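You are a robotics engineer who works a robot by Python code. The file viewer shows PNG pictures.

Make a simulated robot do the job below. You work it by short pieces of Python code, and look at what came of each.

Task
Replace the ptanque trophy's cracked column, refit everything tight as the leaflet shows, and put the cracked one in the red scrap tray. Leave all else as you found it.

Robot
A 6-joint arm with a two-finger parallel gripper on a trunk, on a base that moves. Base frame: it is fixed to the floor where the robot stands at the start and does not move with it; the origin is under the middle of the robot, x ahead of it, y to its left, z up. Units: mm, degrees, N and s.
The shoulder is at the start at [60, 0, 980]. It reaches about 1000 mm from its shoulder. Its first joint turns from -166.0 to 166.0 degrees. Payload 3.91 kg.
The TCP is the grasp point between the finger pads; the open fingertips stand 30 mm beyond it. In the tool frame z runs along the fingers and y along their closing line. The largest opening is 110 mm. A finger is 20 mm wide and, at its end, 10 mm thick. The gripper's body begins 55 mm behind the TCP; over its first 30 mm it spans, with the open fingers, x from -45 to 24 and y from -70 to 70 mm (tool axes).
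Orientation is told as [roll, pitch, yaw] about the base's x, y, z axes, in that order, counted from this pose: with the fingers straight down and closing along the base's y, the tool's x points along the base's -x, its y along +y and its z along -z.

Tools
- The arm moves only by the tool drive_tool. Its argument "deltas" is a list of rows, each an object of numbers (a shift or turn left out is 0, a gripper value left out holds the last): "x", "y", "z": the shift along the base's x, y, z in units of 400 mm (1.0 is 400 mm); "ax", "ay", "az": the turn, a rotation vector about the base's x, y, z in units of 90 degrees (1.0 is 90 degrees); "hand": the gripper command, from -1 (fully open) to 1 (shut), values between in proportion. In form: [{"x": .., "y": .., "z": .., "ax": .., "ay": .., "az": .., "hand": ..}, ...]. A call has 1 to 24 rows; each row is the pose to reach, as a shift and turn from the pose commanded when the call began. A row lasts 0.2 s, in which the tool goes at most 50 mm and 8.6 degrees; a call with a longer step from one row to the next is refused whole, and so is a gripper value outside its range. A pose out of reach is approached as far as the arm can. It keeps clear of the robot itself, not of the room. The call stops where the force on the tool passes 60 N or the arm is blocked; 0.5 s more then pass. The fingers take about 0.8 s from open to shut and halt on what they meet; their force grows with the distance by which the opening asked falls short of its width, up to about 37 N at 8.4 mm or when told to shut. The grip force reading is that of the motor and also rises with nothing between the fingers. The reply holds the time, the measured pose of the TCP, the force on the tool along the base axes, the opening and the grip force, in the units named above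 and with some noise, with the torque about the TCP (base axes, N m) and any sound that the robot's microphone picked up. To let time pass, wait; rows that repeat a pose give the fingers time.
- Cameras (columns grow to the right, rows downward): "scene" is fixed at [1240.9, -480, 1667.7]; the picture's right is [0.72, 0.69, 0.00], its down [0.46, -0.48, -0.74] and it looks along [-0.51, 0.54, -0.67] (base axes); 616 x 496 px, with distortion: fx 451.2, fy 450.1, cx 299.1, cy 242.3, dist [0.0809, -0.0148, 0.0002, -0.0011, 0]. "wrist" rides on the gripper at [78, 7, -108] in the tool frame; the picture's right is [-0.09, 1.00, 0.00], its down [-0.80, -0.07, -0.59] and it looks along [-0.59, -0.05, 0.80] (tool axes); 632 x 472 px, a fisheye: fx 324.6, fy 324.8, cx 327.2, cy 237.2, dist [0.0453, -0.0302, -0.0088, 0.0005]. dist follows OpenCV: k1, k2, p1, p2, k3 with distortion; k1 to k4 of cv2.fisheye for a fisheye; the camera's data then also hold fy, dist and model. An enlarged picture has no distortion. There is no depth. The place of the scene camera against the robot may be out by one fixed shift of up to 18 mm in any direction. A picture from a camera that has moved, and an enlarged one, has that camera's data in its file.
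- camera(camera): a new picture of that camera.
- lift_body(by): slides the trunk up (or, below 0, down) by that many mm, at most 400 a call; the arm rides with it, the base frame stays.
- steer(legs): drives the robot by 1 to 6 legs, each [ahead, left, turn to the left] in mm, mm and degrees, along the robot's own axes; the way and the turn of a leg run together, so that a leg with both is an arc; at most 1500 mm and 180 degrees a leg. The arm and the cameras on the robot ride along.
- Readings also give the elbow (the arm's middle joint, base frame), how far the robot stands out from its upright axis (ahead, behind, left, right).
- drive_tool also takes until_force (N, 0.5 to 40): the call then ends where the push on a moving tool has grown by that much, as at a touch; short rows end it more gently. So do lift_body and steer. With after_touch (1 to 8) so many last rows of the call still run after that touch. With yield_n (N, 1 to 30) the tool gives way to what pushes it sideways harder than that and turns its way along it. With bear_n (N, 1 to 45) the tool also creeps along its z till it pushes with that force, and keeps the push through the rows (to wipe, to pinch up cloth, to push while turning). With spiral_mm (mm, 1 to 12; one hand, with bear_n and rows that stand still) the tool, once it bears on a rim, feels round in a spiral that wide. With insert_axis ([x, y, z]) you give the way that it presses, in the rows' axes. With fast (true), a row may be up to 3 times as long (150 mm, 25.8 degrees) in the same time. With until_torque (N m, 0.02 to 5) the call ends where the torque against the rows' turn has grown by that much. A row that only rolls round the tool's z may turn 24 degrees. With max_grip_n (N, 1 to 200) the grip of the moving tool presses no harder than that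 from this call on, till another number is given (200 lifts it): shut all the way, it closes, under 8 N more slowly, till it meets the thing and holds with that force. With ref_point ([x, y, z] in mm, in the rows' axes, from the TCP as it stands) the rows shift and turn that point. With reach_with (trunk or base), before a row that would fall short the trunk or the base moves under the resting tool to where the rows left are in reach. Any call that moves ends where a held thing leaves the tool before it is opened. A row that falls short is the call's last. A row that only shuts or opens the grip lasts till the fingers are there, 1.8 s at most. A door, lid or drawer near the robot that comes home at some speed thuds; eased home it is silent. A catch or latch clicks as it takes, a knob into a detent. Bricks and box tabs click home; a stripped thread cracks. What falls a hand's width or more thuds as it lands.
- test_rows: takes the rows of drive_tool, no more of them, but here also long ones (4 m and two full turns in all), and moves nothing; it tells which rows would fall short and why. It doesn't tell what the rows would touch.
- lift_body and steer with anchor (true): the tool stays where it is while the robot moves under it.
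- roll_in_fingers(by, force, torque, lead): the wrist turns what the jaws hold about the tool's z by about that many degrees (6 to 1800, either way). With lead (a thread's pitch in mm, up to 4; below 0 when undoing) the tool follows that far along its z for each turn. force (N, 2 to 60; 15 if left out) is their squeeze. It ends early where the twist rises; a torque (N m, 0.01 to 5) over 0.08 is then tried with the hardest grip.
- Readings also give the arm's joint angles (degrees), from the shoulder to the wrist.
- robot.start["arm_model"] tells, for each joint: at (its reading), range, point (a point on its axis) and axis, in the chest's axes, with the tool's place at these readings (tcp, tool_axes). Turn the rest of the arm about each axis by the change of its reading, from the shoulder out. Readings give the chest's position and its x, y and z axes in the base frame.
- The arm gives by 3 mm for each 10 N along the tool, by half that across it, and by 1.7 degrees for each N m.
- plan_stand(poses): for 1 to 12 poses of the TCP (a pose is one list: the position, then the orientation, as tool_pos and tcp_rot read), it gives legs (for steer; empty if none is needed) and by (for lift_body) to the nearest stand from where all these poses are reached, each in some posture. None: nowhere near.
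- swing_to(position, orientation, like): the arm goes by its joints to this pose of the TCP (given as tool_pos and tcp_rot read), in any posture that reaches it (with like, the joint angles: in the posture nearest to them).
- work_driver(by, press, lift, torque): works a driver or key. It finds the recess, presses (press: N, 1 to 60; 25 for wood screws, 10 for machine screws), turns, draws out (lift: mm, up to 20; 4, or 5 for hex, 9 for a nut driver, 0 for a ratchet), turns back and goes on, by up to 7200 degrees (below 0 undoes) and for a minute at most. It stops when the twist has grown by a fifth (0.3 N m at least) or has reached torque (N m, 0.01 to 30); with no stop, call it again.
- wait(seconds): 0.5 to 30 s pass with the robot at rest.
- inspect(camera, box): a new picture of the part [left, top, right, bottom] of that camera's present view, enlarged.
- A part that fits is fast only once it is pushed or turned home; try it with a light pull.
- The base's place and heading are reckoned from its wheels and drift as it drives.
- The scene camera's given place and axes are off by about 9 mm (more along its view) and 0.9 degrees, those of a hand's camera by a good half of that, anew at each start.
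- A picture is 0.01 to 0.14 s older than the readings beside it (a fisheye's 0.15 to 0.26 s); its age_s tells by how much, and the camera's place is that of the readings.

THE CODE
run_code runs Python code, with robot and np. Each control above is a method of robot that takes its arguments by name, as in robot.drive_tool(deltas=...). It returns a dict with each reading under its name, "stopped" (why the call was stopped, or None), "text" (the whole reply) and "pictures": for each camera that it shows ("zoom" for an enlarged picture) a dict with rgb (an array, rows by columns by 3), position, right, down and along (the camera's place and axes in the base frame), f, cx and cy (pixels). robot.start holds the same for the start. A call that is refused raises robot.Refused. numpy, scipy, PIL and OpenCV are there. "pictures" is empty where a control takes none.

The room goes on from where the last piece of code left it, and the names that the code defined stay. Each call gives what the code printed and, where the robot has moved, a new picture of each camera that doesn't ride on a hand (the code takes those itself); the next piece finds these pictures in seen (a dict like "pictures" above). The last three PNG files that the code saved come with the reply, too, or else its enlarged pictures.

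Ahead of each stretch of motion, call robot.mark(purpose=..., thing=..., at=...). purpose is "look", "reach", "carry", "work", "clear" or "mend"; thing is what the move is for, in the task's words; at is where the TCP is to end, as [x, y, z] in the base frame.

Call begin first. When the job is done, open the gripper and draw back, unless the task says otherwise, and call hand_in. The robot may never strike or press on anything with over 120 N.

Request:
begin()

```text
The code runs in /workdir/runs/start0.
clock: 0.0
tool_pos: [134.6, 320.5, 1219.4]
tcp_rot: [0.0, -0.1, 0.0]
wrist_force: [-0.2, 0.0, 0.1]
ft_torque: [-0.04, 0.03, -0.03]
grip_width: 110.0
gripper_force: 0.1
joint angles: [-88.2, 1.1, 0.0, 78.7, 0.0, 100.2, 88.2]
elbow: [56.3, -40.2, 1410.2]
trunk travel left (down, up): [-395.0, 145.0]
robot x, y, heading: [1.3, -1.4, -0.0]
stands out: [280.0, 280.0, 390.0, 280.0]
chest position: [-0.8, 0.3, 980.2]
chest axes: [[1.0, 0.0, 0.0004], [0.0, 1.0, -0.0006], [-0.0004, 0.0006, 1.0]]
at 0 s; pictures: scene
```

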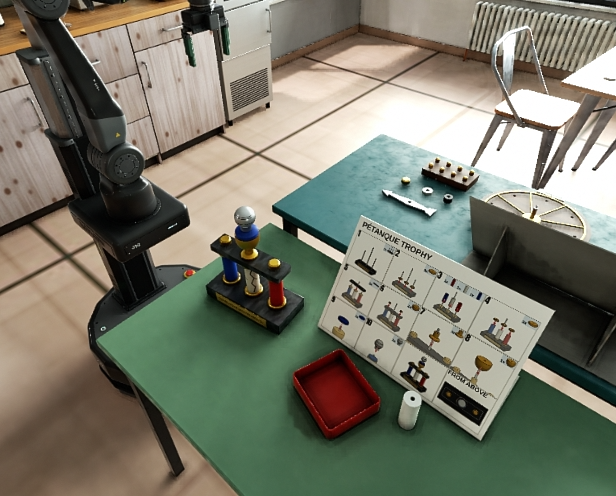

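```python
from PIL import Image
import json
print({k:v for k,v in robot.start.items() if k not in ('pictures','text')})
def save(r,name,key='zoom'):
    p=r['pictures'][key]
    Image.fromarray(p['rgb']).save(name)
    return p
z1=save(robot.inspect(camera='scene',box=[310,200,560,450]),'leaf.png')
z2=save(robot.inspect(camera='scene',box=[190,195,320,345]),'trophy.png')
w0=save(robot.camera(camera='wrist'),'w0.png','wrist')
print({k:v for k,v in z2.items() if k!='rgb'}, z2['rgb'].shape)
print({k:v for k,v in w0.items() if k!='rgb'})
```

```text
{'stopped': None, 'clock': 0.0, 'tool_pos': [134.6, 320.5, 1219.4], 'tcp_rot': [0.0, -0.1, 0.0], 'wrist_force': [-0.2, 0.0, 0.1], 'ft_torque': [-0.04, 0.03, -0.03], 'grip_width': 110.0, 'gripper_force': 0.1, 'joint angles': [-88.2, 1.1, 0.0, 78.7, 0.0, 100.2, 88.2], 'elbow': [56.3, -40.2, 1410.2], 'trunk travel left (down, up)': [-395.0, 145.0], 'robot x, y, heading': [1.3, -1.4, -0.0], 'stands out': [280.0, 280.0, 390.0, 280.0], 'chest position': [-0.8, 0.3, 980.2], 'chest axes': [[1.0, 0.0, 0.0004], [0.0, 1.0, -0.0006], [-0.0004, 0.0006, 1.0]], 'arm_model': {'at': [-88.15, 1.14, 0.0, 78.71, -0.01, 100.15, 88.15], 'range': [[-164.0, 164.0], [-84.0, 118.0], [0.0, 0.0], [2.0, 152.0], [-164.0, 164.0], [-115.0, 115.0], [-172.0, 172.0]], 'point': [[60.3, -0.5, -179.9], [60.4, -0.6, 0.1], [60.5, 1.9, 129.1], [59.2, -42.3, 431.0], [63.2, 79.9, 402.1], [136.0, 318.6, 445.4], [136.0, 318.6, 375.4]], 'axis': [[-0.0004, 0.0006, -1.0], [-0.9995, 0.0322, 0.0004], [0.0, 0.0, 0.0], [-0.9995, 0.0322, 0.0004], [0.0318, 0.9837, 0.1769], [-0.9995, 0.0323, 0.0003], [-0.0003, 0.0006, -1.0]], 'slides': [False, False, False, False, False, False, False], 'tcp': [135.9, 318.7, 240.4], 'tool_axes': [[-1.0, 0.0, 0.0003], [0.0, 1.0, 0.0006], [-0.0003, 0.0006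, -1.0]]}}
{'position': array([1240.9, -480. , 1667.7]), 'right': array([0.7239, 0.6899, 0.    ]), 'down': array([ 0.4623, -0.485 , -0.7423]), 'along': array([-0.5122,  0.5374, -0.67  ]), 'f': 1506.7, 'cx': 454.1, 'cy': 158.2, 'age_s': 0.128} (500, 616, 3)
{'position': array([  56.4,  327.2, 1328.3]), 'right': array([ 8.820e-02,  9.961e-01, -1.000e-04]), 'down': array([ 0.8014, -0.0709,  0.594 ]), 'along': array([ 0.5917, -0.0524, -0.8045]), 'f': 324.6, 'cx': 327.2, 'cy': 237.2, 'fy': 324.8, 'dist': array([ 0.0453, -0.0302, -0.0088,  0.0005]), 'model': 'fisheye', 'age_s': 0.211}
at 0 s; pictures: leaf.png, trophy.png, w0.png
```

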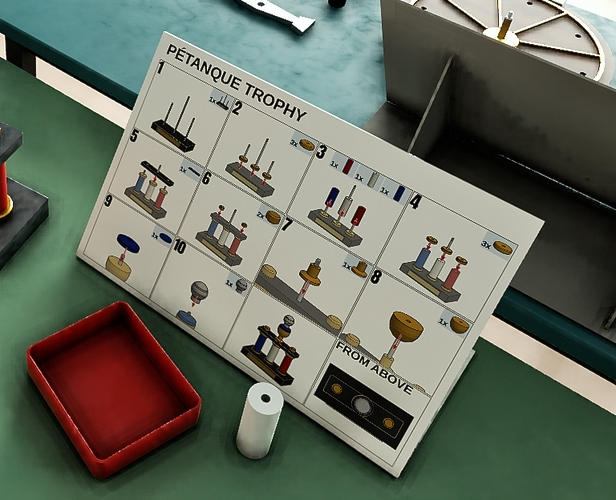

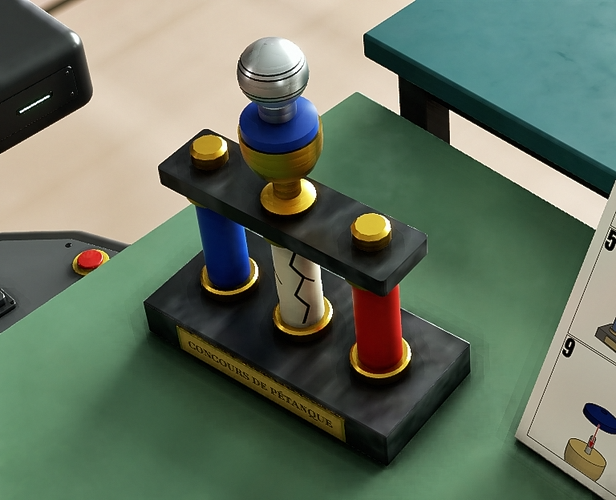

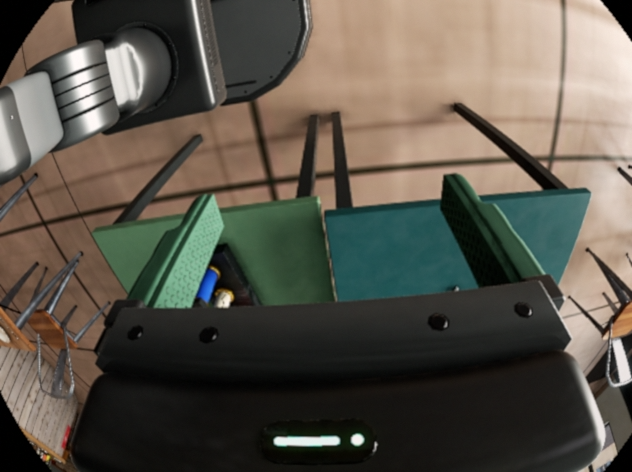

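```python
save(robot.inspect(camera='scene',box=[335,215,445,320]),'l1.png')
save(robot.inspect(camera='scene',box=[425,255,540,360]),'l2.png')
save(robot.inspect(camera='scene',box=[320,295,430,385]),'l3.png')
```

```text
at 0 s; pictures: l1.png, l2.png, l3.png
```

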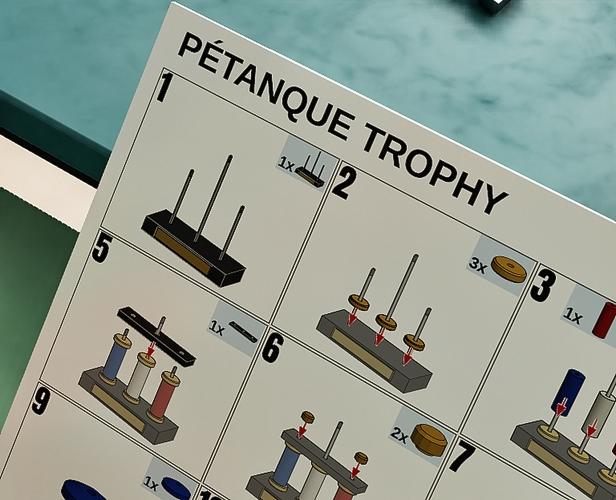

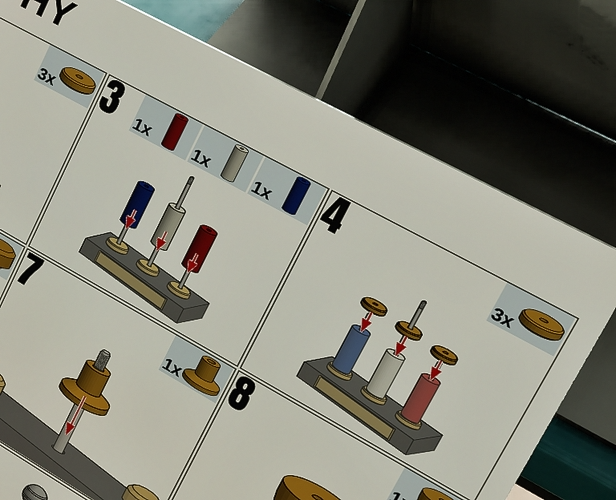

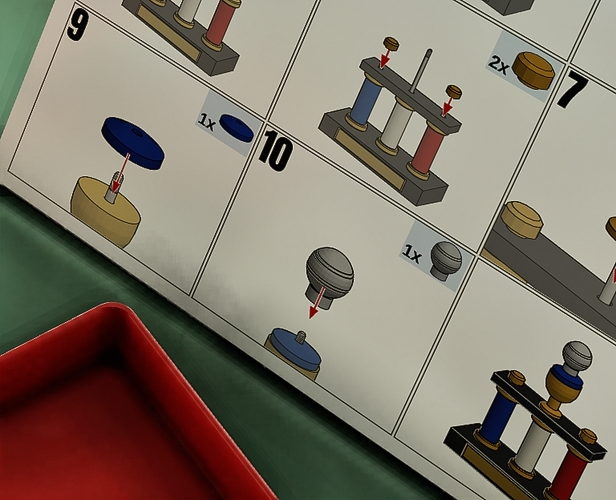

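```python
save(robot.inspect(camera='scene',box=[390,305,510,405]),'l4.png')
save(robot.inspect(camera='scene',box=[390,350,500,440]),'l5.png')
save(robot.inspect(camera='scene',box=[205,200,295,290]),'l6.png')
```

```text
at 0 s; pictures: l4.png, l5.png, l6.png
```

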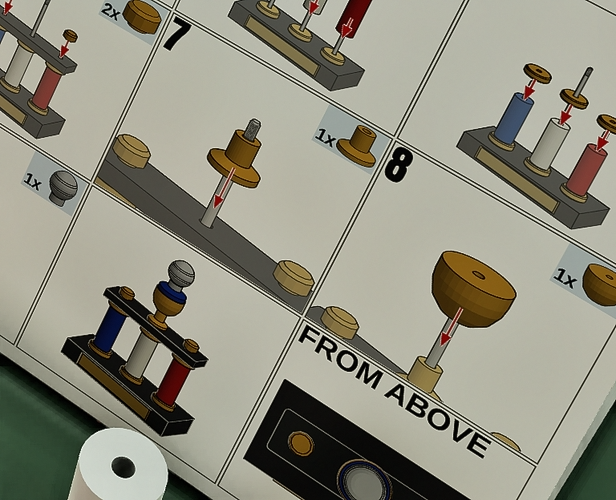

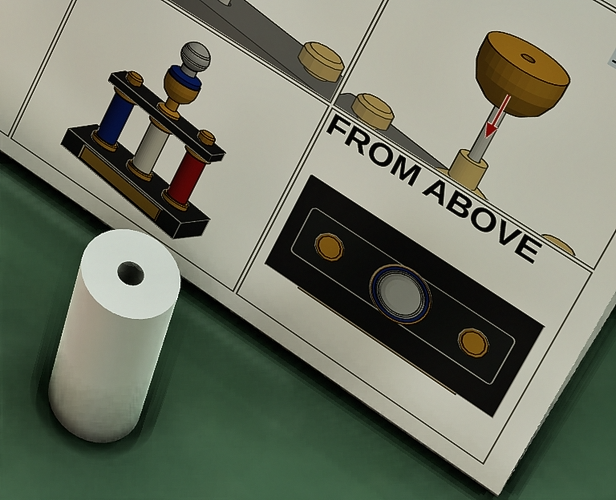

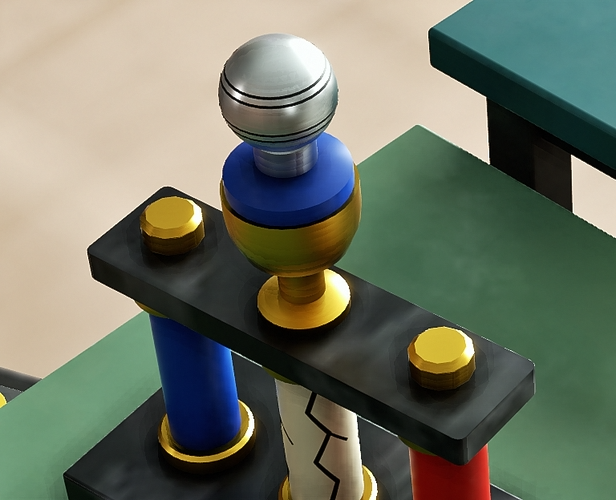

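```python
import cv2
S0=robot.camera(camera='scene')['pictures']['scene']
print({k:v for k,v in S0.items() if k!='rgb'})
def ray(p,u,v):
    fx=p['f']; fy=p.get('fy',fx)
    K=np.array([[fx,0,p['cx']],[0,fy,p['cy']],[0,0,1.]])
    pt=np.array([[[u,v]]],float)
    if p.get('model')=='fisheye':
        n=cv2.fisheye.undistortPoints(pt,K,np.array(p['dist'],float))[0,0]
    elif 'dist' in p:
        n=cv2.undistortPoints(pt,K,np.array(p['dist'],float))[0,0]
    else:
        n=np.array([(u-p['cx'])/fx,(v-p['cy'])/fy])
    d=n[0]*np.array(p['right'])+n[1]*np.array(p['down'])+np.array(p['along'])
    return np.array(p['position'],float), d/np.linalg.norm(d)
def proj(p,X):
    X=np.atleast_2d(np.array(X,float))-np.array(p['position'])
    c=np.stack([X@p['right'],X@p['down'],X@p['along']],1)
    fx=p['f']; fy=p.get('fy',fx)
    K=np.array([[fx,0,p['cx']],[0,fy,p['cy']],[0,0,1.]])
    if p.get('model')=='fisheye':
        r=np.hypot(c[:,0],c[:,1]); th=np.arctan2(r,c[:,2]); k=p['dist']
        td=th*(1+k[0]*th**2+k[1]*th**4+k[2]*th**6+k[3]*th**8)
        s=td/np.maximum(r,1e-9)
        return np.stack([fx*c[:,0]*s+p['cx'],fy*c[:,1]*s+p['cy']],1)
    d=np.array(p['dist'],float) if 'dist' in p else np.zeros(5)
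    return cv2.projectPoints(c,np.zeros(3),np.zeros(3),K,d)[0][:,0]
def atz(p,u,v,z):
    o,d=ray(p,u,v); return o+d*(z-o[2])/d[2]
def tri(*rs):
    A=np.zeros((3,3));b=np.zeros(3)
    for o,d in rs:
        M=np.eye(3)-np.outer(d,d);A+=M;b+=M@o
    X=np.linalg.solve(A,b)
    return X,[round(float(np.linalg.norm((np.eye(3)-np.outer(d,d))@(X-o))),1) for o,d in rs]
np.set_printoptions(precision=1,suppress=True)
print(tri(ray(S0,97,341),ray(w0,93,229)))
print(tri(ray(S0,271,222),ray(w0,319,197)))
print(tri(ray(S0,272,206),ray(w0,325,210)))
print(tri(ray(S0,381,135),ray(w0,589,189)))
wz=save(robot.inspect(camera='wrist',box=[170,190,340,320]),'wz.png')
```

```text
{'position': array([1240.9, -480. , 1667.7]), 'right': array([0.7239, 0.6899, 0.    ]), 'down': array([ 0.4623, -0.485 , -0.7423]), 'along': array([-0.5122,  0.5374, -0.67  ]), 'f': 451.2, 'cx': 299.1, 'cy': 242.3, 'fy': 450.1, 'dist': array([ 0.0809, -0.0148,  0.0002, -0.0011,  0.    ]), 'model': 'radial', 'age_s': 0.128}
(array([ 414.3, -333.4,  730. ]), [0.8, 0.8])
(array([389.7, 280.3, 730.5]), [0.1, 0.1])
(array([386.7, 292.5, 788.3]), [1.3, 1.3])
(array([366.9, 904.2, 789.4]), [2.0, 2.0])
at 0 s; pictures: wz.png
```

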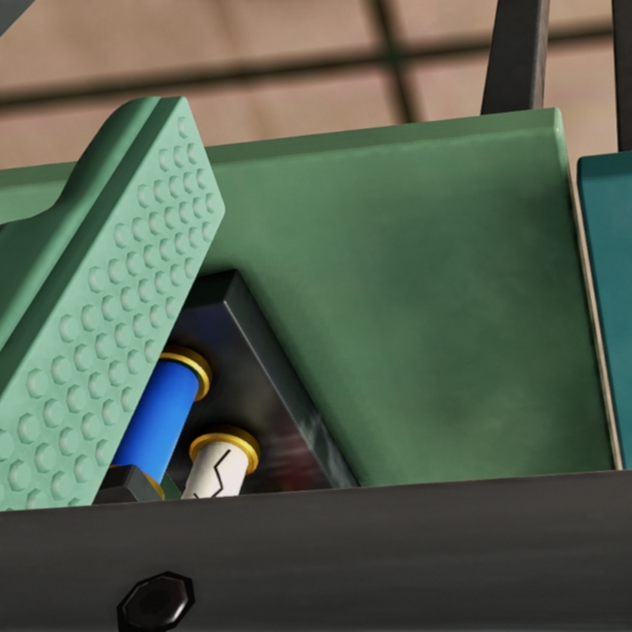

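```python
T=730
def vert_h(p,u,v,xy):
    o,d=ray(p,u,v); t=((np.array(xy)-o[:2])@d[:2])/(d[:2]@d[:2]); X=o+t*d
    return X, np.linalg.norm(X[:2]-xy)
bs=[atz(z2,*q,T) for q in [(149,330),(388,465),(469,372)]]
print(bs, np.linalg.norm(bs[1]-bs[0]),np.linalg.norm(bs[2]-bs[1]))
for b,q in zip(bs,[(144,301),(387,433),(470,345)]): print(vert_h(z2,*q,b[:2]))
c=(bs[0]+bs[2])/2; print('centre',c)
for n,q in dict(ball=(272,71),lidtop=(279,121),stembase=(288,197),lowcap=(303,315)).items(): print(n,vert_h(z2,*q,c[:2]))
for n,q in dict(nutL=(209,146),nutR=(371,226)).items():
    for z in (880,890,900): print(n,atz(z2,*q,z))
print('tray',[atz(S0,*q,T+30) for q in [(293,377),(341,348),(381,402),(329,435)]])
print('spare',atz(S0,407,422,T))
print('leaflet',[atz(S0,*q,T) for q in [(318,326),(481,440)]])
print('lowcap wrist',tri(ray(z2,303,315),ray(wz,224,450)))
print('base corner',tri(ray(z2,144,301),ray(wz,224,300)))
```

```text
[array([487.8, -54.5, 730. ]), array([727.2, -13.7, 730. ]), array([709.4,  95. , 730. ])] 242.89113159503356 110.06829835750462
(array([488.2, -53.9, 765. ]), np.float64(0.7022277619343068))
(array([727.5, -13.4, 769.1]), np.float64(0.40704486573909376))
(array([709.9,  95.3, 762.9]), np.float64(0.5694366707534212))
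centre [598.6  20.2 730. ]
ball (array([ 595.8,   16.5, 1021.9]), np.float64(4.702066439622026))
lidtop (array([596.5,  17.5, 976.7]), np.float64(3.4376303375788866))
stembase (array([597.1,  18.2, 902.9]), np.float64(2.5604839152246446))
lowcap (array([598.5,  20. , 773.2]), np.float64(0.21691163127748958))
nutL [489.1  29.  880. ]
nutL [498.7  22.6 890. ]
nutL [508.2  16.1 900. ]
nutR [645.9  54.8 880. ]
nutR [653.5  48.  890. ]
nutR [661.   41.2 900. ]
tray [array([849. , -88.5, 760. ]), array([878.,  45., 760.]), array([1026.1,   -0.7,  760. ]), array([ 992. , -131.1,  760. ])]
spare [1084.9   16.7  730. ]
leaflet [array([780.9,  73. , 730. ]), array([1213.2,   90.6,  730. ])]
lowcap wrist (array([608.4,  17. , 784.5]), [3.7, 3.7])
base corner (array([490.2,  -3.4, 738.5]), [45.0, 45.0])
at 0 s; pictures: none, as the robot has not moved
```

```python
za=save(robot.inspect(camera='scene',box=[200,200,304,284]),'za.png')
zb=save(robot.inspect(camera='scene',box=[202,254,308,339]),'zb.png')
zg=save(robot.inspect(camera='scene',box=[155,0,259,84]),'zg.png')
print(atz(S0,240,495,T), atz(S0,97,341,T), atz(S0,271,222,T),atz(S0,615,420,T))
```

```text
[ 935. -320.  730.] [ 415.1 -332.8  730. ] [389.3 280.6 730. ] [1388.7  326.1  730. ]
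at 0 s; pictures: za.png, zb.png, zg.png
```

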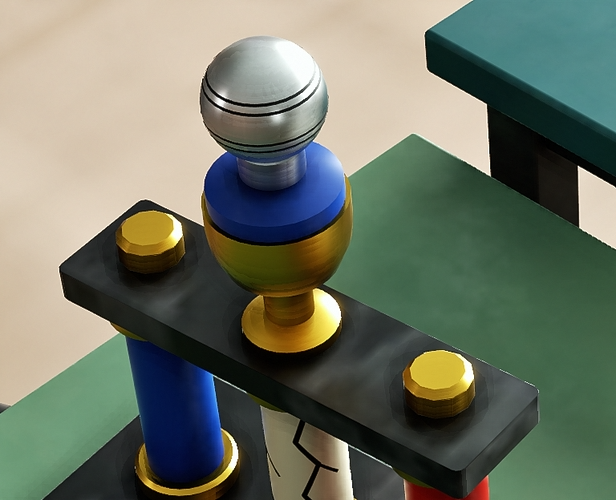

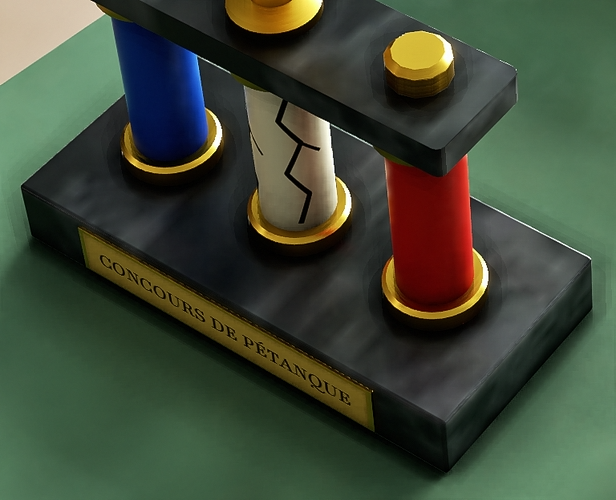

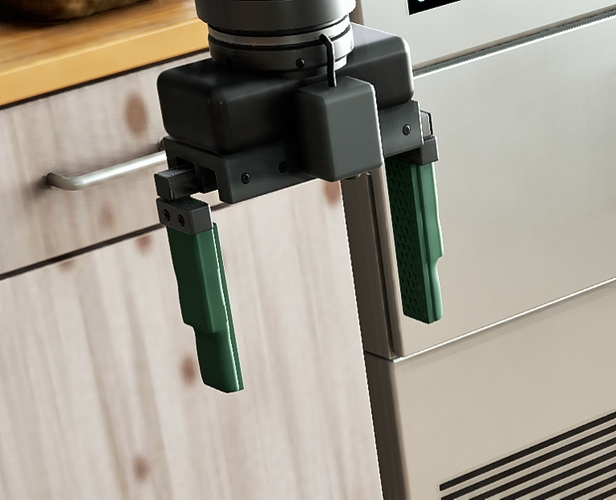

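```python
from scipy.optimize import least_squares
def U(th): 
    t=np.radians(th); return np.array([np.cos(t),np.sin(t),0]),np.array([-np.sin(t),np.cos(t),0])
def P3(c,th,a,b,z):
    u,v=U(th); return np.array([c[0],c[1],z])+a*u+b*v
def res(q):
    cx,cy,th,L,W,H,pl,pw,pz,pz0,d,nz,cz=q; c=(cx,cy); r=[]
    for (a,b,z),uv in [((-L/2,-W/2,H),(21,186)),((L/2,-W/2,H),(445,420)),((L/2,W/2,H),(591,258)),((-L/2,-W/2,T),(31,235)),((L/2,-W/2,T),(447,473)),((L/2,W/2,T),(593,309)),((-d,0,cz),(171,137)),((d,0,cz),(435,277)),((0,0,cz),(299,205))]:
        r+=list(proj(zb,P3(c,th,a,b,z))[0]-uv)
    for (a,b,z),uv in [((-pl/2,-pw/2,pz),(55,267)),((pl/2,-pw/2,pz),(464,474)),((pl/2,pw/2,pz),(542,390)),((-pl/2,pw/2,pz),(146,197)),((-pl/2,-pw/2,pz0),(60,296)),((pl/2,pw/2,pz0),(543,421)),((-d,0,nz),(149,229)),((d,0,nz),(440,370))]:
        r+=list(proj(za,P3(c,th,a,b,z))[0]-uv)
    return r
s=least_squares(res,[598,20,9.7,243,110,765,200,48,890,875,78,905,773]); print(s.x, np.abs(s.fun).max())
C0=s.x[:2]; TH0=s.x[2]
def circ(c,r,z,n=48):
    a=np.linspace(0,2*np.pi,n); return np.stack([c[0]+r*np.cos(a),c[1]+r*np.sin(a),np.full(n,z)],1)
def overlay(p,curves,name,scale=2):
    im=cv2.resize(np.ascontiguousarray(p['rgb']),None,fx=scale,fy=scale,interpolation=cv2.INTER_CUBIC)
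    for cv in curves:
        uv=(proj(p,cv)+0.5)*scale-0.5
        cv2.polylines(im,[np.round(uv*16).astype(np.int32)],False,(255,0,255),1,cv2.LINE_AA,4)
    Image.fromarray(im).save(name)
for n,q in dict(ball=(264,98),lidtop=(275,180),stem=(291,316)).items(): print(n,vert_h(za,*q,C0))
for n,(q,w) in dict(ball=((264,98),128),lid=((275,180),142),cup=((278,205),151),flange=((291,316),100),neck=((272,170),68),stemneck=((290,305),50)).items():
    X,_=vert_h(za,*q,C0); o,d1=ray(za,q[0]-w/2,q[1]); o,d2=ray(za,q[0]+w/2,q[1]); print(n,X[2],np.linalg.norm(X-o)*np.linalg.norm(d1-d2))
for n,(q,w) in dict(cap=((299,205),104),col=((292,160),82)).items():
    X,_=vert_h(zb,*q,C0); o,d1=ray(zb,q[0]-w/2,q[1]); o,d2=ray(zb,q[0]+w/2,q[1]); print(n,X[2],np.linalg.norm(X-o)*np.linalg.norm(d1-d2))
X=P3(C0,TH0,s.x[10],0,s.x[11]); o,d1=ray(za,403,380); o,d2=ray(za,475,380); print('nut',np.linalg.norm(X-o)*np.linalg.norm(d1-d2))
```

```text
[598.5  19.2   9.6 243.7 110.3 765.5 213.1  55.6 899.4 882.4  76.  916.5
 776. ] 4.688549816998602
ball (array([ 596.5,   16.7, 1021.7]), np.float64(3.2449033357216033))
lidtop (array([597.1,  17.4, 980.2]), np.float64(2.2535754569194584))
stem (array([597.6,  18.1, 906.2]), np.float64(1.4011258452117326))
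ball 1021.6931033282112 48.76778685421952
lid 980.1694971918189 55.591528542616736
cup 967.0769304736716 59.61118144310181
flange 906.2359940507368 41.02026140184371
neck 985.4380811345986 26.53362600533103
stemneck 912.4557726921691 20.434718080740502
cap 776.2217424507842 46.93525389721513
col 806.197464313754 36.37297941597518
nut 28.637519338665165
at 0 s; pictures: none, as the robot has not moved
```

```python
overlay(w0,[circ((0,0),280,0),circ((100,-640),300,0),circ((400,-640),300,0),circ((720,-640),300,0)],'fl.png')
from scipy.spatial.transform import Rotation as Rot
AM=robot.start['arm_model']
JI=[0,1,3,4,5,6]
def fk(q):
    R=np.eye(3);t=np.zeros(3);pts=[]
    for k,j in enumerate(JI):
        a=np.array(AM['axis'][j]);a/=np.linalg.norm(a);p=np.array(AM['point'][j])
        pts.append(R@p+t)
        Rj=Rot.from_rotvec(a*np.radians(q[k]-AM['at'][j])).as_matrix()
        t=t+R@(p-Rj@p); R=R@Rj
    return R@np.array(AM['tcp'])+t, R@np.array(AM['tool_axes']).T, pts
R0=np.diag([-1.,1,-1])
def RT(rpy): return Rot.from_euler('xyz',rpy,degrees=True).as_matrix()@R0
def RPY(R): return Rot.from_matrix(R@R0.T).as_euler('xyz',degrees=True)
def Rt(az,tilt=0):
    # fingers lean toward azimuth az by tilt from straight down; camera on the upper/back side
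    return Rot.from_euler('z',az,degrees=True).as_matrix()@Rot.from_euler('y',-tilt,degrees=True).as_matrix()@R0
print(Rt(90,45), RPY(Rt(90,45)))
def ik(p,R,chest,q0):
    def f(q):
        a,B,_=fk(q); return np.r_[a+chest-p,300*Rot.from_matrix(B@R.T).as_rotvec()]
    s=least_squares(f,q0); return s.x,np.abs(s.fun).max()
q00=np.array([-88,1,78,0,100,0.])
for ch in ([700,-640,980],[700,-660,830],[760,-640,780],[760,-640,1080]):
    print('chest',ch)
    for n,p,R in [('ball',(598,19,1040),Rt(100)),('hi',(598,19,1100),Rt(100)),('col',(598,19,860),Rt(100,45)),('colhi',(598,19,1020),Rt(100,45)),('plate',(598,19,900),Rt(10,40)),('plate2',(598,19,900),Rt(190,40)),('spare',(1085,17,815),Rt(90,45)),('tray',(940,-45,790),Rt(90,45)),('park',(600,-200,760),Rt(100,0)),('parkt',(750,-150,760),Rt(100,45))]:
        q,e=ik(np.array(p),R,np.array(ch),q00); print('  ',n,q,round(e,1))
```

```text
[[-0.  -1.   0. ]
 [-0.7  0.   0.7]
 [-0.7  0.  -0.7]] [  0. -45.  90.]
chest [700, -640, 980]
   ball [-109.3   53.2   34.1   -0.    92.7    9.3] 0.0
   hi [-109.3   53.1   24.8   -0.   102.1    9.3] 0.0
   col [ -98.5   51.4   83.2 -172.6   -0.7  171.5] 3.7
   colhi [-111.3   37.6   79.8  -24.1   19.8   30.8] 0.0
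   plate [-118.9   65.4   47.2  -37.7   84.1  118.5] 0.0
   plate2 [ -96.9   61.3   42.2   40.4   81.7 -101.1] 0.0
   spare [-57.4  62.7  76.3 -92.2 -22.4  68.1] 0.0
   tray [-74.7  56.2  96.5 -33.6 -19.7  21. ] 0.0
   park [-118.    50.9   94.7   -0.    34.4   18. ] 0.0
   parkt [-98.3  55.  114.5  -2.1 -34.5   0.5] 0.0
chest [700, -660, 830]
   ball [-108.9   65.7  -14.5   -0.1  127.7    8.8] 8.5
   hi [-109.    61.8  -14.5   -0.2  128.9    8.9] 27.5
   col [-110.6   40.5   76.3  -22.2   20.1   28.5] 0.0
   colhi [-111.    33.1   59.5  -11.2   43.6   16. ] 0.0
   plate [-118.    62.3   29.   -38.4  100.5  104.8] 0.0
   plate2 [-96.7  57.   26.3  40.3  97.2 -88.2] 0.0
   spare [-63.7  50.5  55.9  32.   36.1 -46. ] 0.0
   tray [-75.2  39.6  81.   34.7  18.4 -43.9] 0.0
   park [-116.9   36.1   87.9   -0.    56.1   16.9] 0.0
   parkt [-92.6  30.3 102.2  61.4   6.  -66.6] 0.0
chest [760, -640, 780]
   ball [-114.2   62.4  -14.5   -0.1  129.    14.1] 22.4
   hi [-114.4   58.7  -14.5   -0.2  129.8   14.2] 41.2
   col [-117.    37.4   73.4  -26.    28.    35.5] 0.0
   colhi [-117.4   32.5   53.2  -15.6   51.8   22.3] 0.0
   plate [-122.9   65.3   15.2  -39.7  111.9  101.6] 0.0
   plate2 [-101.9   53.5   25.1   40.4   97.5  -81.2] 0.0
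   spare [-68.5  41.8  63.9  27.2  34.5 -38.6] 0.0
   tray [-82.8  31.6  87.7  18.   16.7 -22.4] 0.0
   park [-124.2   32.4   84.    -0.    63.6   24.2] 0.0
   parkt [-104.8   23.7  111.5   -4.     0.2    7.4] 12.5
chest [760, -640, 1080]
   ball [-114.    59.1   38.8   -0.    82.1   14. ] 0.0
   hi [-114.    57.    33.2   -0.    89.8   14. ] 0.0
   col [-107.5   62.2   70.   120.2   -6.1 -115. ] 0.0
   colhi [-112.    47.9   86.4  -80.4    8.6   88.8] 0.0
   plate [-123.1   77.    39.2  -36.5   83.6  123.8] 0.0
   plate2 [-101.7   69.8   41.6   42.3   72.7 -102.9] 0.0
   spare [-66.4  70.9  78.6 -55.  -20.2  36.1] 0.0
   tray [-83.   68.   93.  -11.2 -26.2   5.1] 0.0
   park [-124.2   64.9   87.9    0.    27.2   24.2] 0.0
   parkt [-108.    71.1  106.8    8.3  -42.8   -0.5] 0.0
at 0 s; pictures: fl.png
```

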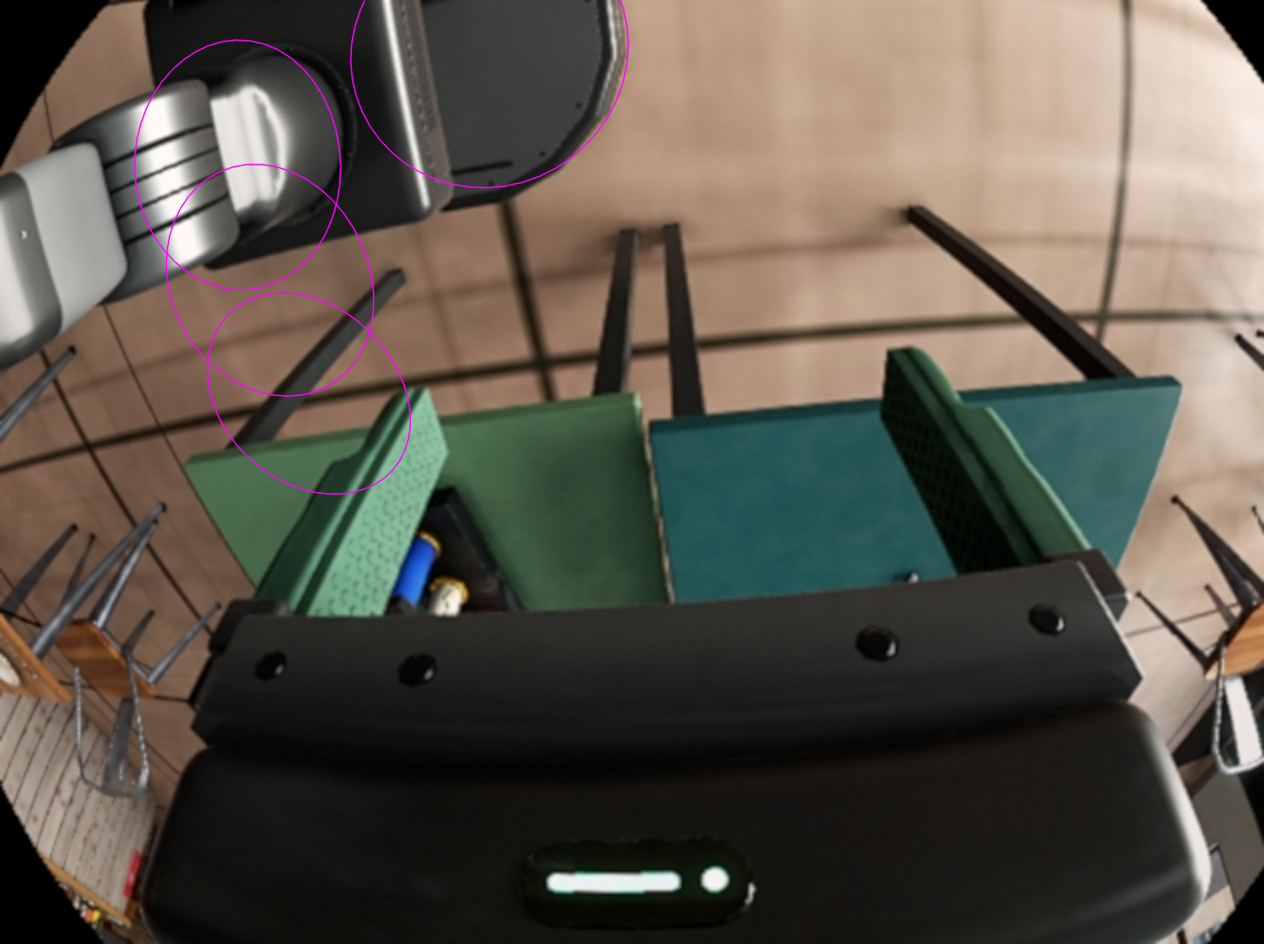

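```python
for ch in ([700,-610,980],[700,-610,920],[640,-610,920],[700,-580,900],[600,-600,920]):
    print('chest',ch)
    for n,p,R in [('ball',(598,19,1040),Rt(100)),('hi',(598,19,1085),Rt(100)),('nutL',(523,6,931),Rt(55)),('col',(598,7,880),Rt(100,30)),('col120',(598,7,880),Rt(120,30)),('col80',(598,7,880),Rt(80,30)),('colhi',(598,7,1110),Rt(100,30)),('plate',(598,19,910),Rt(10,30)),('spare',(1085,7,835),Rt(90,30)),('tray',(940,-45,790),Rt(90,30)),('park',(500,-200,760),Rt(100,0)),('parkt',(700,-150,760),Rt(100,30)),('parkplate',(600,-120,760),Rt(10,30))]:
        q,e=ik(np.array(p),R,np.array(ch),q00); print('  ',n,q,round(e,1))
```

```text
chest [700, -610, 980]
   ball [-110.2   48.4   42.9   -0.    88.7   10.2] 0.0
   hi [-110.2   47.7   37.1   -0.    95.2   10.2] 0.0
   nutL [-116.7   54.4   49.6   -0.    76.    61.7] 0.0
   col [-112.3   46.5   83.6  -17.    21.4   26.5] 0.0
   col120 [-108.6   46.2   78.1   12.7   26.7  -21.2] 0.0
   col80 [-114.6   47.8   84.4  -37.8   27.6   65.3] 0.0
   colhi [-112.5   31.3   65.9   -7.8   53.7   15.5] 0.0
   plate [-118.2   58.5   54.9  -29.    78.4  117.1] 0.0
   spare [-63.4  56.7  63.3  23.   34.9 -42.6] 0.0
   tray [-75.5  51.8  85.3  27.8  15.5 -39.6] 0.0
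   park [-130.1   52.    91.5    0.    36.5   30.1] 0.0
   parkt [-106.4   49.2  109.1   21.6   -8.7  -15.9] 0.0
   parkplate [-124.6   59.5   86.1  -34.5   53.4  140.2] 0.0
chest [700, -610, 920]
   ball [-110.2   47.6   34.9   -0.    97.6   10.2] 0.0
   hi [-110.2   48.1   26.9   -0.   105.1   10.2] 0.0
   nutL [-116.7   51.6   45.    -0.    83.5   61.7] 0.0
   col [-112.4   41.2   80.5  -12.6   29.5   21.8] 0.0
   col120 [-108.7   41.1   76.2   10.2   33.6  -18.3] 0.0
   col80 [-115.1   42.6   81.   -30.1   35.    56.8] 0.0
   colhi [-112.6   30.    58.1   -7.    62.7   14.2] 0.0
   plate [-118.2   55.1   51.4  -28.5   84.5  113.8] 0.0
   spare [-63.5  51.8  62.3  20.1  40.3 -38.9] 0.0
   tray [-75.9  45.2  86.   20.   20.8 -31.1] 0.0
   park [-130.1   45.1   91.2    0.    43.8   30.1] 0.0
   parkt [-105.    40.1  110.9   14.9   -1.6  -10.6] 10.1
   parkplate [-124.8   52.9   86.1  -32.    59.   135.9] 0.0
chest [640, -610, 920]
   ball [-105.1   45.5   38.6   -0.    96.     5.1] 0.0
   hi [-105.1   45.7   31.1   -0.   103.2    5.1] 0.0
   nutL [-111.9   48.8   50.1   -0.    81.1   56.9] 0.0
   col [-106.4   39.7   82.1   -6.7   28.6   11.4] 0.0
   col120 [-102.3   40.    77.2   15.3   35.   -28.1] 0.0
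   col80 [-109.3   40.8   84.   -27.8   31.6   50.1] 0.0
   colhi [-106.4   28.1   60.2   -3.7   61.9    7.3] 0.0
   plate [-113.4   52.1   57.3  -29.6   79.8  111.2] 0.0
   spare [-58.7  55.6  54.3  21.2  45.9 -42.9] 0.0
   tray [-69.2  47.2  80.8  24.1  25.7 -40.2] 0.0
   park [-124.2   42.7   96.5    0.    40.8   24.2] 0.0
   parkt [-96.   39.  108.   33.    3.7 -36.4] 0.0
   parkplate [-119.    50.9   91.7  -35.8   53.9  134.6] 0.0
chest [700, -580, 900]
   ball [-111.2   42.7   40.3   -0.    97.1   11.2] 0.0
   hi [-111.2   43.1   32.5   -0.   104.4   11.2] 0.0
   nutL [-117.9   46.8   50.6   -0.    82.7   62.9] 0.0
   col [-113.7   36.5   85.2  -13.8   29.8   23.9] 0.0
   col120 [-109.8   36.4   80.9    9.2   33.5  -16.6] 0.0
   col80 [-116.5   38.    85.5  -30.7   35.6   58.4] 0.0
   colhi [-113.8   25.8   61.1   -7.7   64.1   15.4] 0.0
   plate [-119.5   50.2   57.2  -28.3   84.2  115.3] 0.0
   spare [-62.2  47.4  66.9  21.   40.5 -40.8] 0.0
   tray [-74.9  40.6  90.5  21.1  21.1 -32.9] 0.0
   park [-132.5   40.7   95.3    0.    44.    32.5] 0.0
   parkt [-105.9   35.2  115.6   14.9   -1.5   -9.8] 12.3
   parkplate [-126.8   48.7   90.9  -31.3   59.2  137.5] 0.0
chest [600, -600, 920]
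   ball [-101.8   43.    42.8   -0.    94.2    1.8] 0.0
   hi [-101.8   43.    35.8   -0.   101.3    1.8] 0.0
   nutL [-108.8   46.1   55.    -0.    78.9   53.8] 0.0
   col [-102.4   38.    84.3   -2.6   27.8    4.3] 0.0
   col120 [-98.1  38.6  79.   18.7  35.7 -34.6] 0.0
   col80 [-105.5   38.9   87.1  -26.3   29.1   45.9] 0.0
   colhi [-102.4   26.    62.8   -1.4   61.2    2.7] 0.0
   plate [-110.3   49.4   62.7  -30.5   76.   110. ] 0.0
   spare [-55.2  57.7  49.9  22.1  49.2 -45.9] 0.0
   tray [-64.6  48.1  78.3  26.5  28.7 -46. ] 0.0
   park [-120.5   40.8  101.    -0.    38.3   20.5] 0.0
   parkt [-87.7  38.2 106.9  48.    8.2 -58.4] 0.0
   parkplate [-115.1   49.1   96.6  -39.    50.1  134.8] 0.0
at 0 s; pictures: none, as the robot has not moved
```

```python
def rd(r,extra=()):
    ks=['clock','tool_pos','tcp_rot','wrist_force','ft_torque','grip_width','gripper_force','joint angles','stopped']+list(extra)
    print({k:r.get(k) for k in ks})
r=robot.camera(camera='wrist'); print(r['text'])
robot.mark(purpose='reach',thing='trophy (stand at the front of its table)',at=[815,-300,1219])
r=robot.steer(legs=[[140,-660,0],[540,40,0]]); print(r['text'])
```

```text
taken
clock: 6.5
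tool_pos: [817.5, -302.4, 1220.3]
tcp_rot: [-0.1, -0.2, -0.7]
wrist_force: [0.2, 0.2, 0.0]
ft_torque: [0.0, 0.01, 0.03]
grip_width: 110.0
gripper_force: 0.0
joint angles: [-88.2, 1.2, 0.0, 78.7, 0.0, 100.2, 88.2]
elbow: [735.1, -664.5, 1412.1]
trunk travel left (down, up): [-395.0, 145.0]
robot x, y, heading: [676.2, -622.6, -0.6]
stands out: [280.0, 280.0, 390.0, 280.0]
chest position: [677.4, -620.0, 979.8]
chest axes: [[0.9999, -0.0129, 0.0007], [0.0129, 0.9999, -0.0006], [-0.0007, 0.0006, 1.0]]
at 7 s; pictures: scene
```

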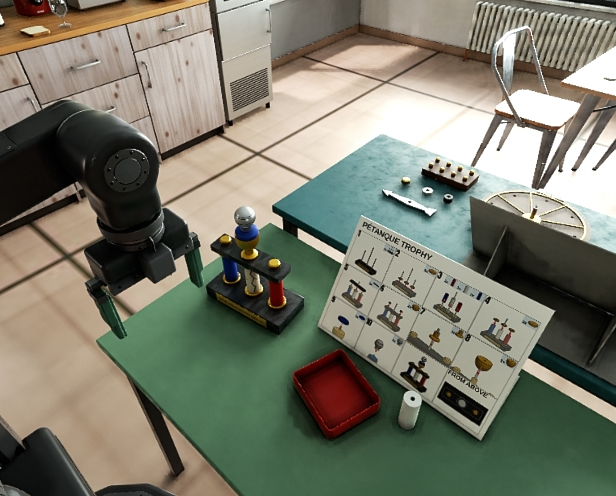

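```python
from scipy.spatial.transform import Slerp
LAST=r
def cur():
    return np.array(LAST['tool_pos'],float), RT(LAST['tcp_rot'])
def hand_of(w): return float(np.clip(1-2*w/110.,-1,1))
def mkrows(wps,v=45.,w=8.,p0=None,R0_=None,ease=True,hand=None,hand_from=0.0,nmin=1):
    # wps: list of (pos,R); rows spaced along the polyline, eased at both ends
    if p0 is None: p0,R0_=cur()
    P=[np.array(p0,float)]+[np.array(a,float) for a,_ in wps]; Rs=[R0_]
    for _,b in wps: Rs.append(Rs[-1] if b is None else b)
    seg=[max(np.linalg.norm(P[i+1]-P[i])/v,np.degrees(Rot.from_matrix(Rs[i+1]@Rs[i].T).magnitude())/w,1e-6) for i in range(len(wps))]
    cum=np.r_[0,np.cumsum(seg)]; Ltot=cum[-1]
    n=max(nmin,int(np.ceil(Ltot+(1.0 if ease and Ltot>1.5 else 0))))
    wts=np.ones(n)
    if ease and n>=3: wts[0]=0.6; wts[-1]=0.45
    s=np.cumsum(wts)/wts.sum()*Ltot
    sl=Slerp(cum,Rot.from_matrix(Rs)); rows=[]
    for k,sk in enumerate(s):
        sk=min(sk,Ltot); p=np.array([np.interp(sk,cum,[q[i] for q in P]) for i in range(3)])
        rv=(sl(sk)*Rot.from_matrix(R0_).inv()).as_rotvec(degrees=True)/90; d=(p-P[0])/400
        row=dict(x=d[0],y=d[1],z=d[2],ax=rv[0],ay=rv[1],az=rv[2]); row={k_:float(x) for k_,x in row.items()}
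        if hand is not None and (k+1)/n>hand_from: row['hand']=hand_of(hand)
        rows.append(row)
    return rows
def drive(rows,quiet=False,**kw):
    global LAST
    r=robot.drive_tool(deltas=rows,**kw); LAST=r
    if not quiet: rd(r)
    return r
def go(wps,v=45.,w=8.,hand=None,hand_from=0.0,hold=0,nmin=1,ease=True,quiet=False,**kw):
    rows=mkrows(wps,v,w,hand=hand,hand_from=hand_from,nmin=nmin,ease=ease)
    rows+= [dict(rows[-1]) for _ in range(hold)]
    assert len(rows)<=24,len(rows)
    return drive(rows,quiet,**kw)
def wcam(name=None):
    p=robot.camera(camera='wrist')['pictures']['wrist']
    if name: Image.fromarray(p['rgb']).save(name)
    return p
def zoom(cam,box,name=None):
    p=robot.inspect(camera=cam,box=[int(round(b)) for b in box])['pictures']['zoom']
    if name: Image.fromarray(p['rgb']).save(name)
    return p
w1=wcam('w1.png')
zg2=zoom('scene',[70,190,220,345],'zg2.png')
print(robot.test_rows(deltas=mkrows([((640,-110,1130),Rt(99.6))]))['text'])
```

```text
every row is in reach
at 7 s; pictures: scene, w1.png, zg2.png
```

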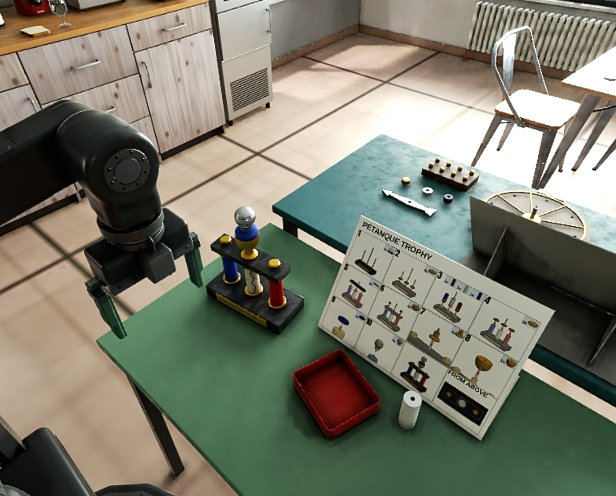

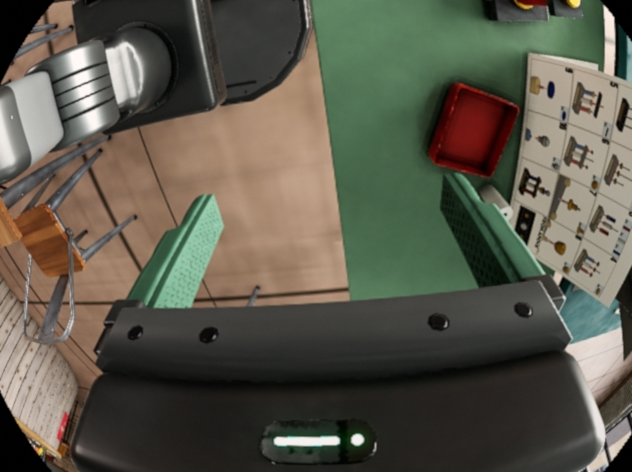

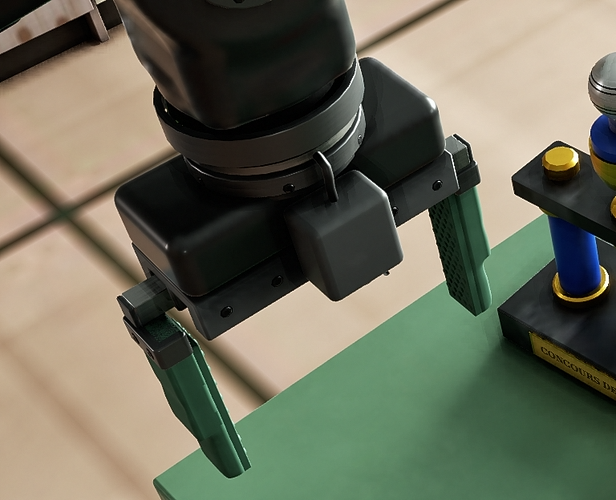

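```python
robot.mark(purpose='reach',thing="trophy's boule",at=[598,19,1025])
LAST=robot.lift_body(by=-60); rd(LAST)
r1=go([((660,-90,1125),Rt(70))],hand=80)
w2=wcam('w2.png')
z2b=zoom('wrist',[150,60,450,330],'w2z.png')
```

```text
{'clock': 7.8, 'tool_pos': [815.8, -302.6, 1159.1], 'tcp_rot': [-0.1, -0.2, -0.7], 'wrist_force': [-0.6, 0.0, 0.5], 'ft_torque': [0.02, -0.01, 0.0], 'grip_width': 110.0, 'gripper_force': 0.2, 'joint angles': [-88.2, 1.1, 0.0, 78.8, 0.0, 100.1, 88.2], 'stopped': None}
{'clock': 10.8, 'tool_pos': [662.1, -90.4, 1127.5], 'tcp_rot': [-0.1, 0.0, 70.0], 'wrist_force': [-0.1, -0.5, 0.3], 'ft_torque': [-0.01, 0.04, 0.0], 'grip_width': 80.1, 'gripper_force': 0.1, 'joint angles': [-105.7, 29.5, 0.0, 50.5, -0.1, 100.1, 35.1], 'stopped': None}
at 11 s; pictures: scene, w2.png, w2z.png
```

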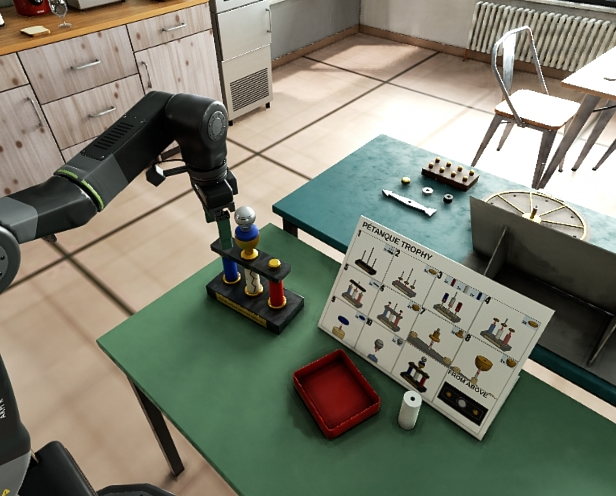

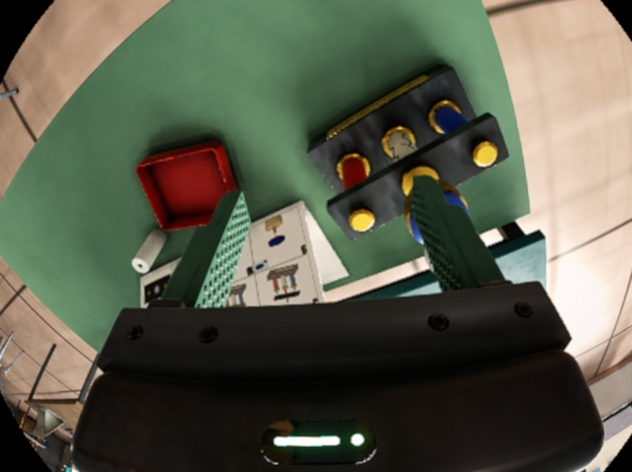

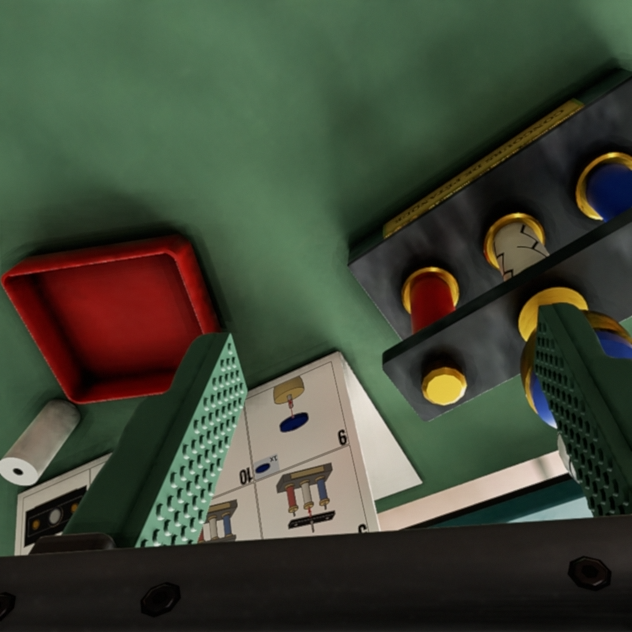

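```python
z2t=zoom('wrist',[300,50,520,250],'z2t.png')
z2s=zoom('wrist',[110,210,190,290],'z2s.png')
def boxc(c,th,L,W,z): return np.array([P3(c,th,a*L/2,b*W/2,z) for a,b in [(-1,-1),(1,-1),(1,1),(-1,1),(-1,-1)]])
def model(c,th,dz=0,d=76):
    cs=[boxc(c,th,243.7,110.3,765.5+dz),boxc(c,th,213,55.6,899.4+dz)]
    for a in (-d,0,d): cs.append(circ(P3(c,th,a,0,0),23,774+dz))
    for a in (-d,d): cs.append(circ(P3(c,th,a,0,0),11,916+dz))
    cs.append(circ(c,20,905+dz))
    return cs
overlay(z2t,model(C0,TH0),'ov.png')
```

```text
at 11 s; pictures: z2t.png, z2s.png, ov.png
```

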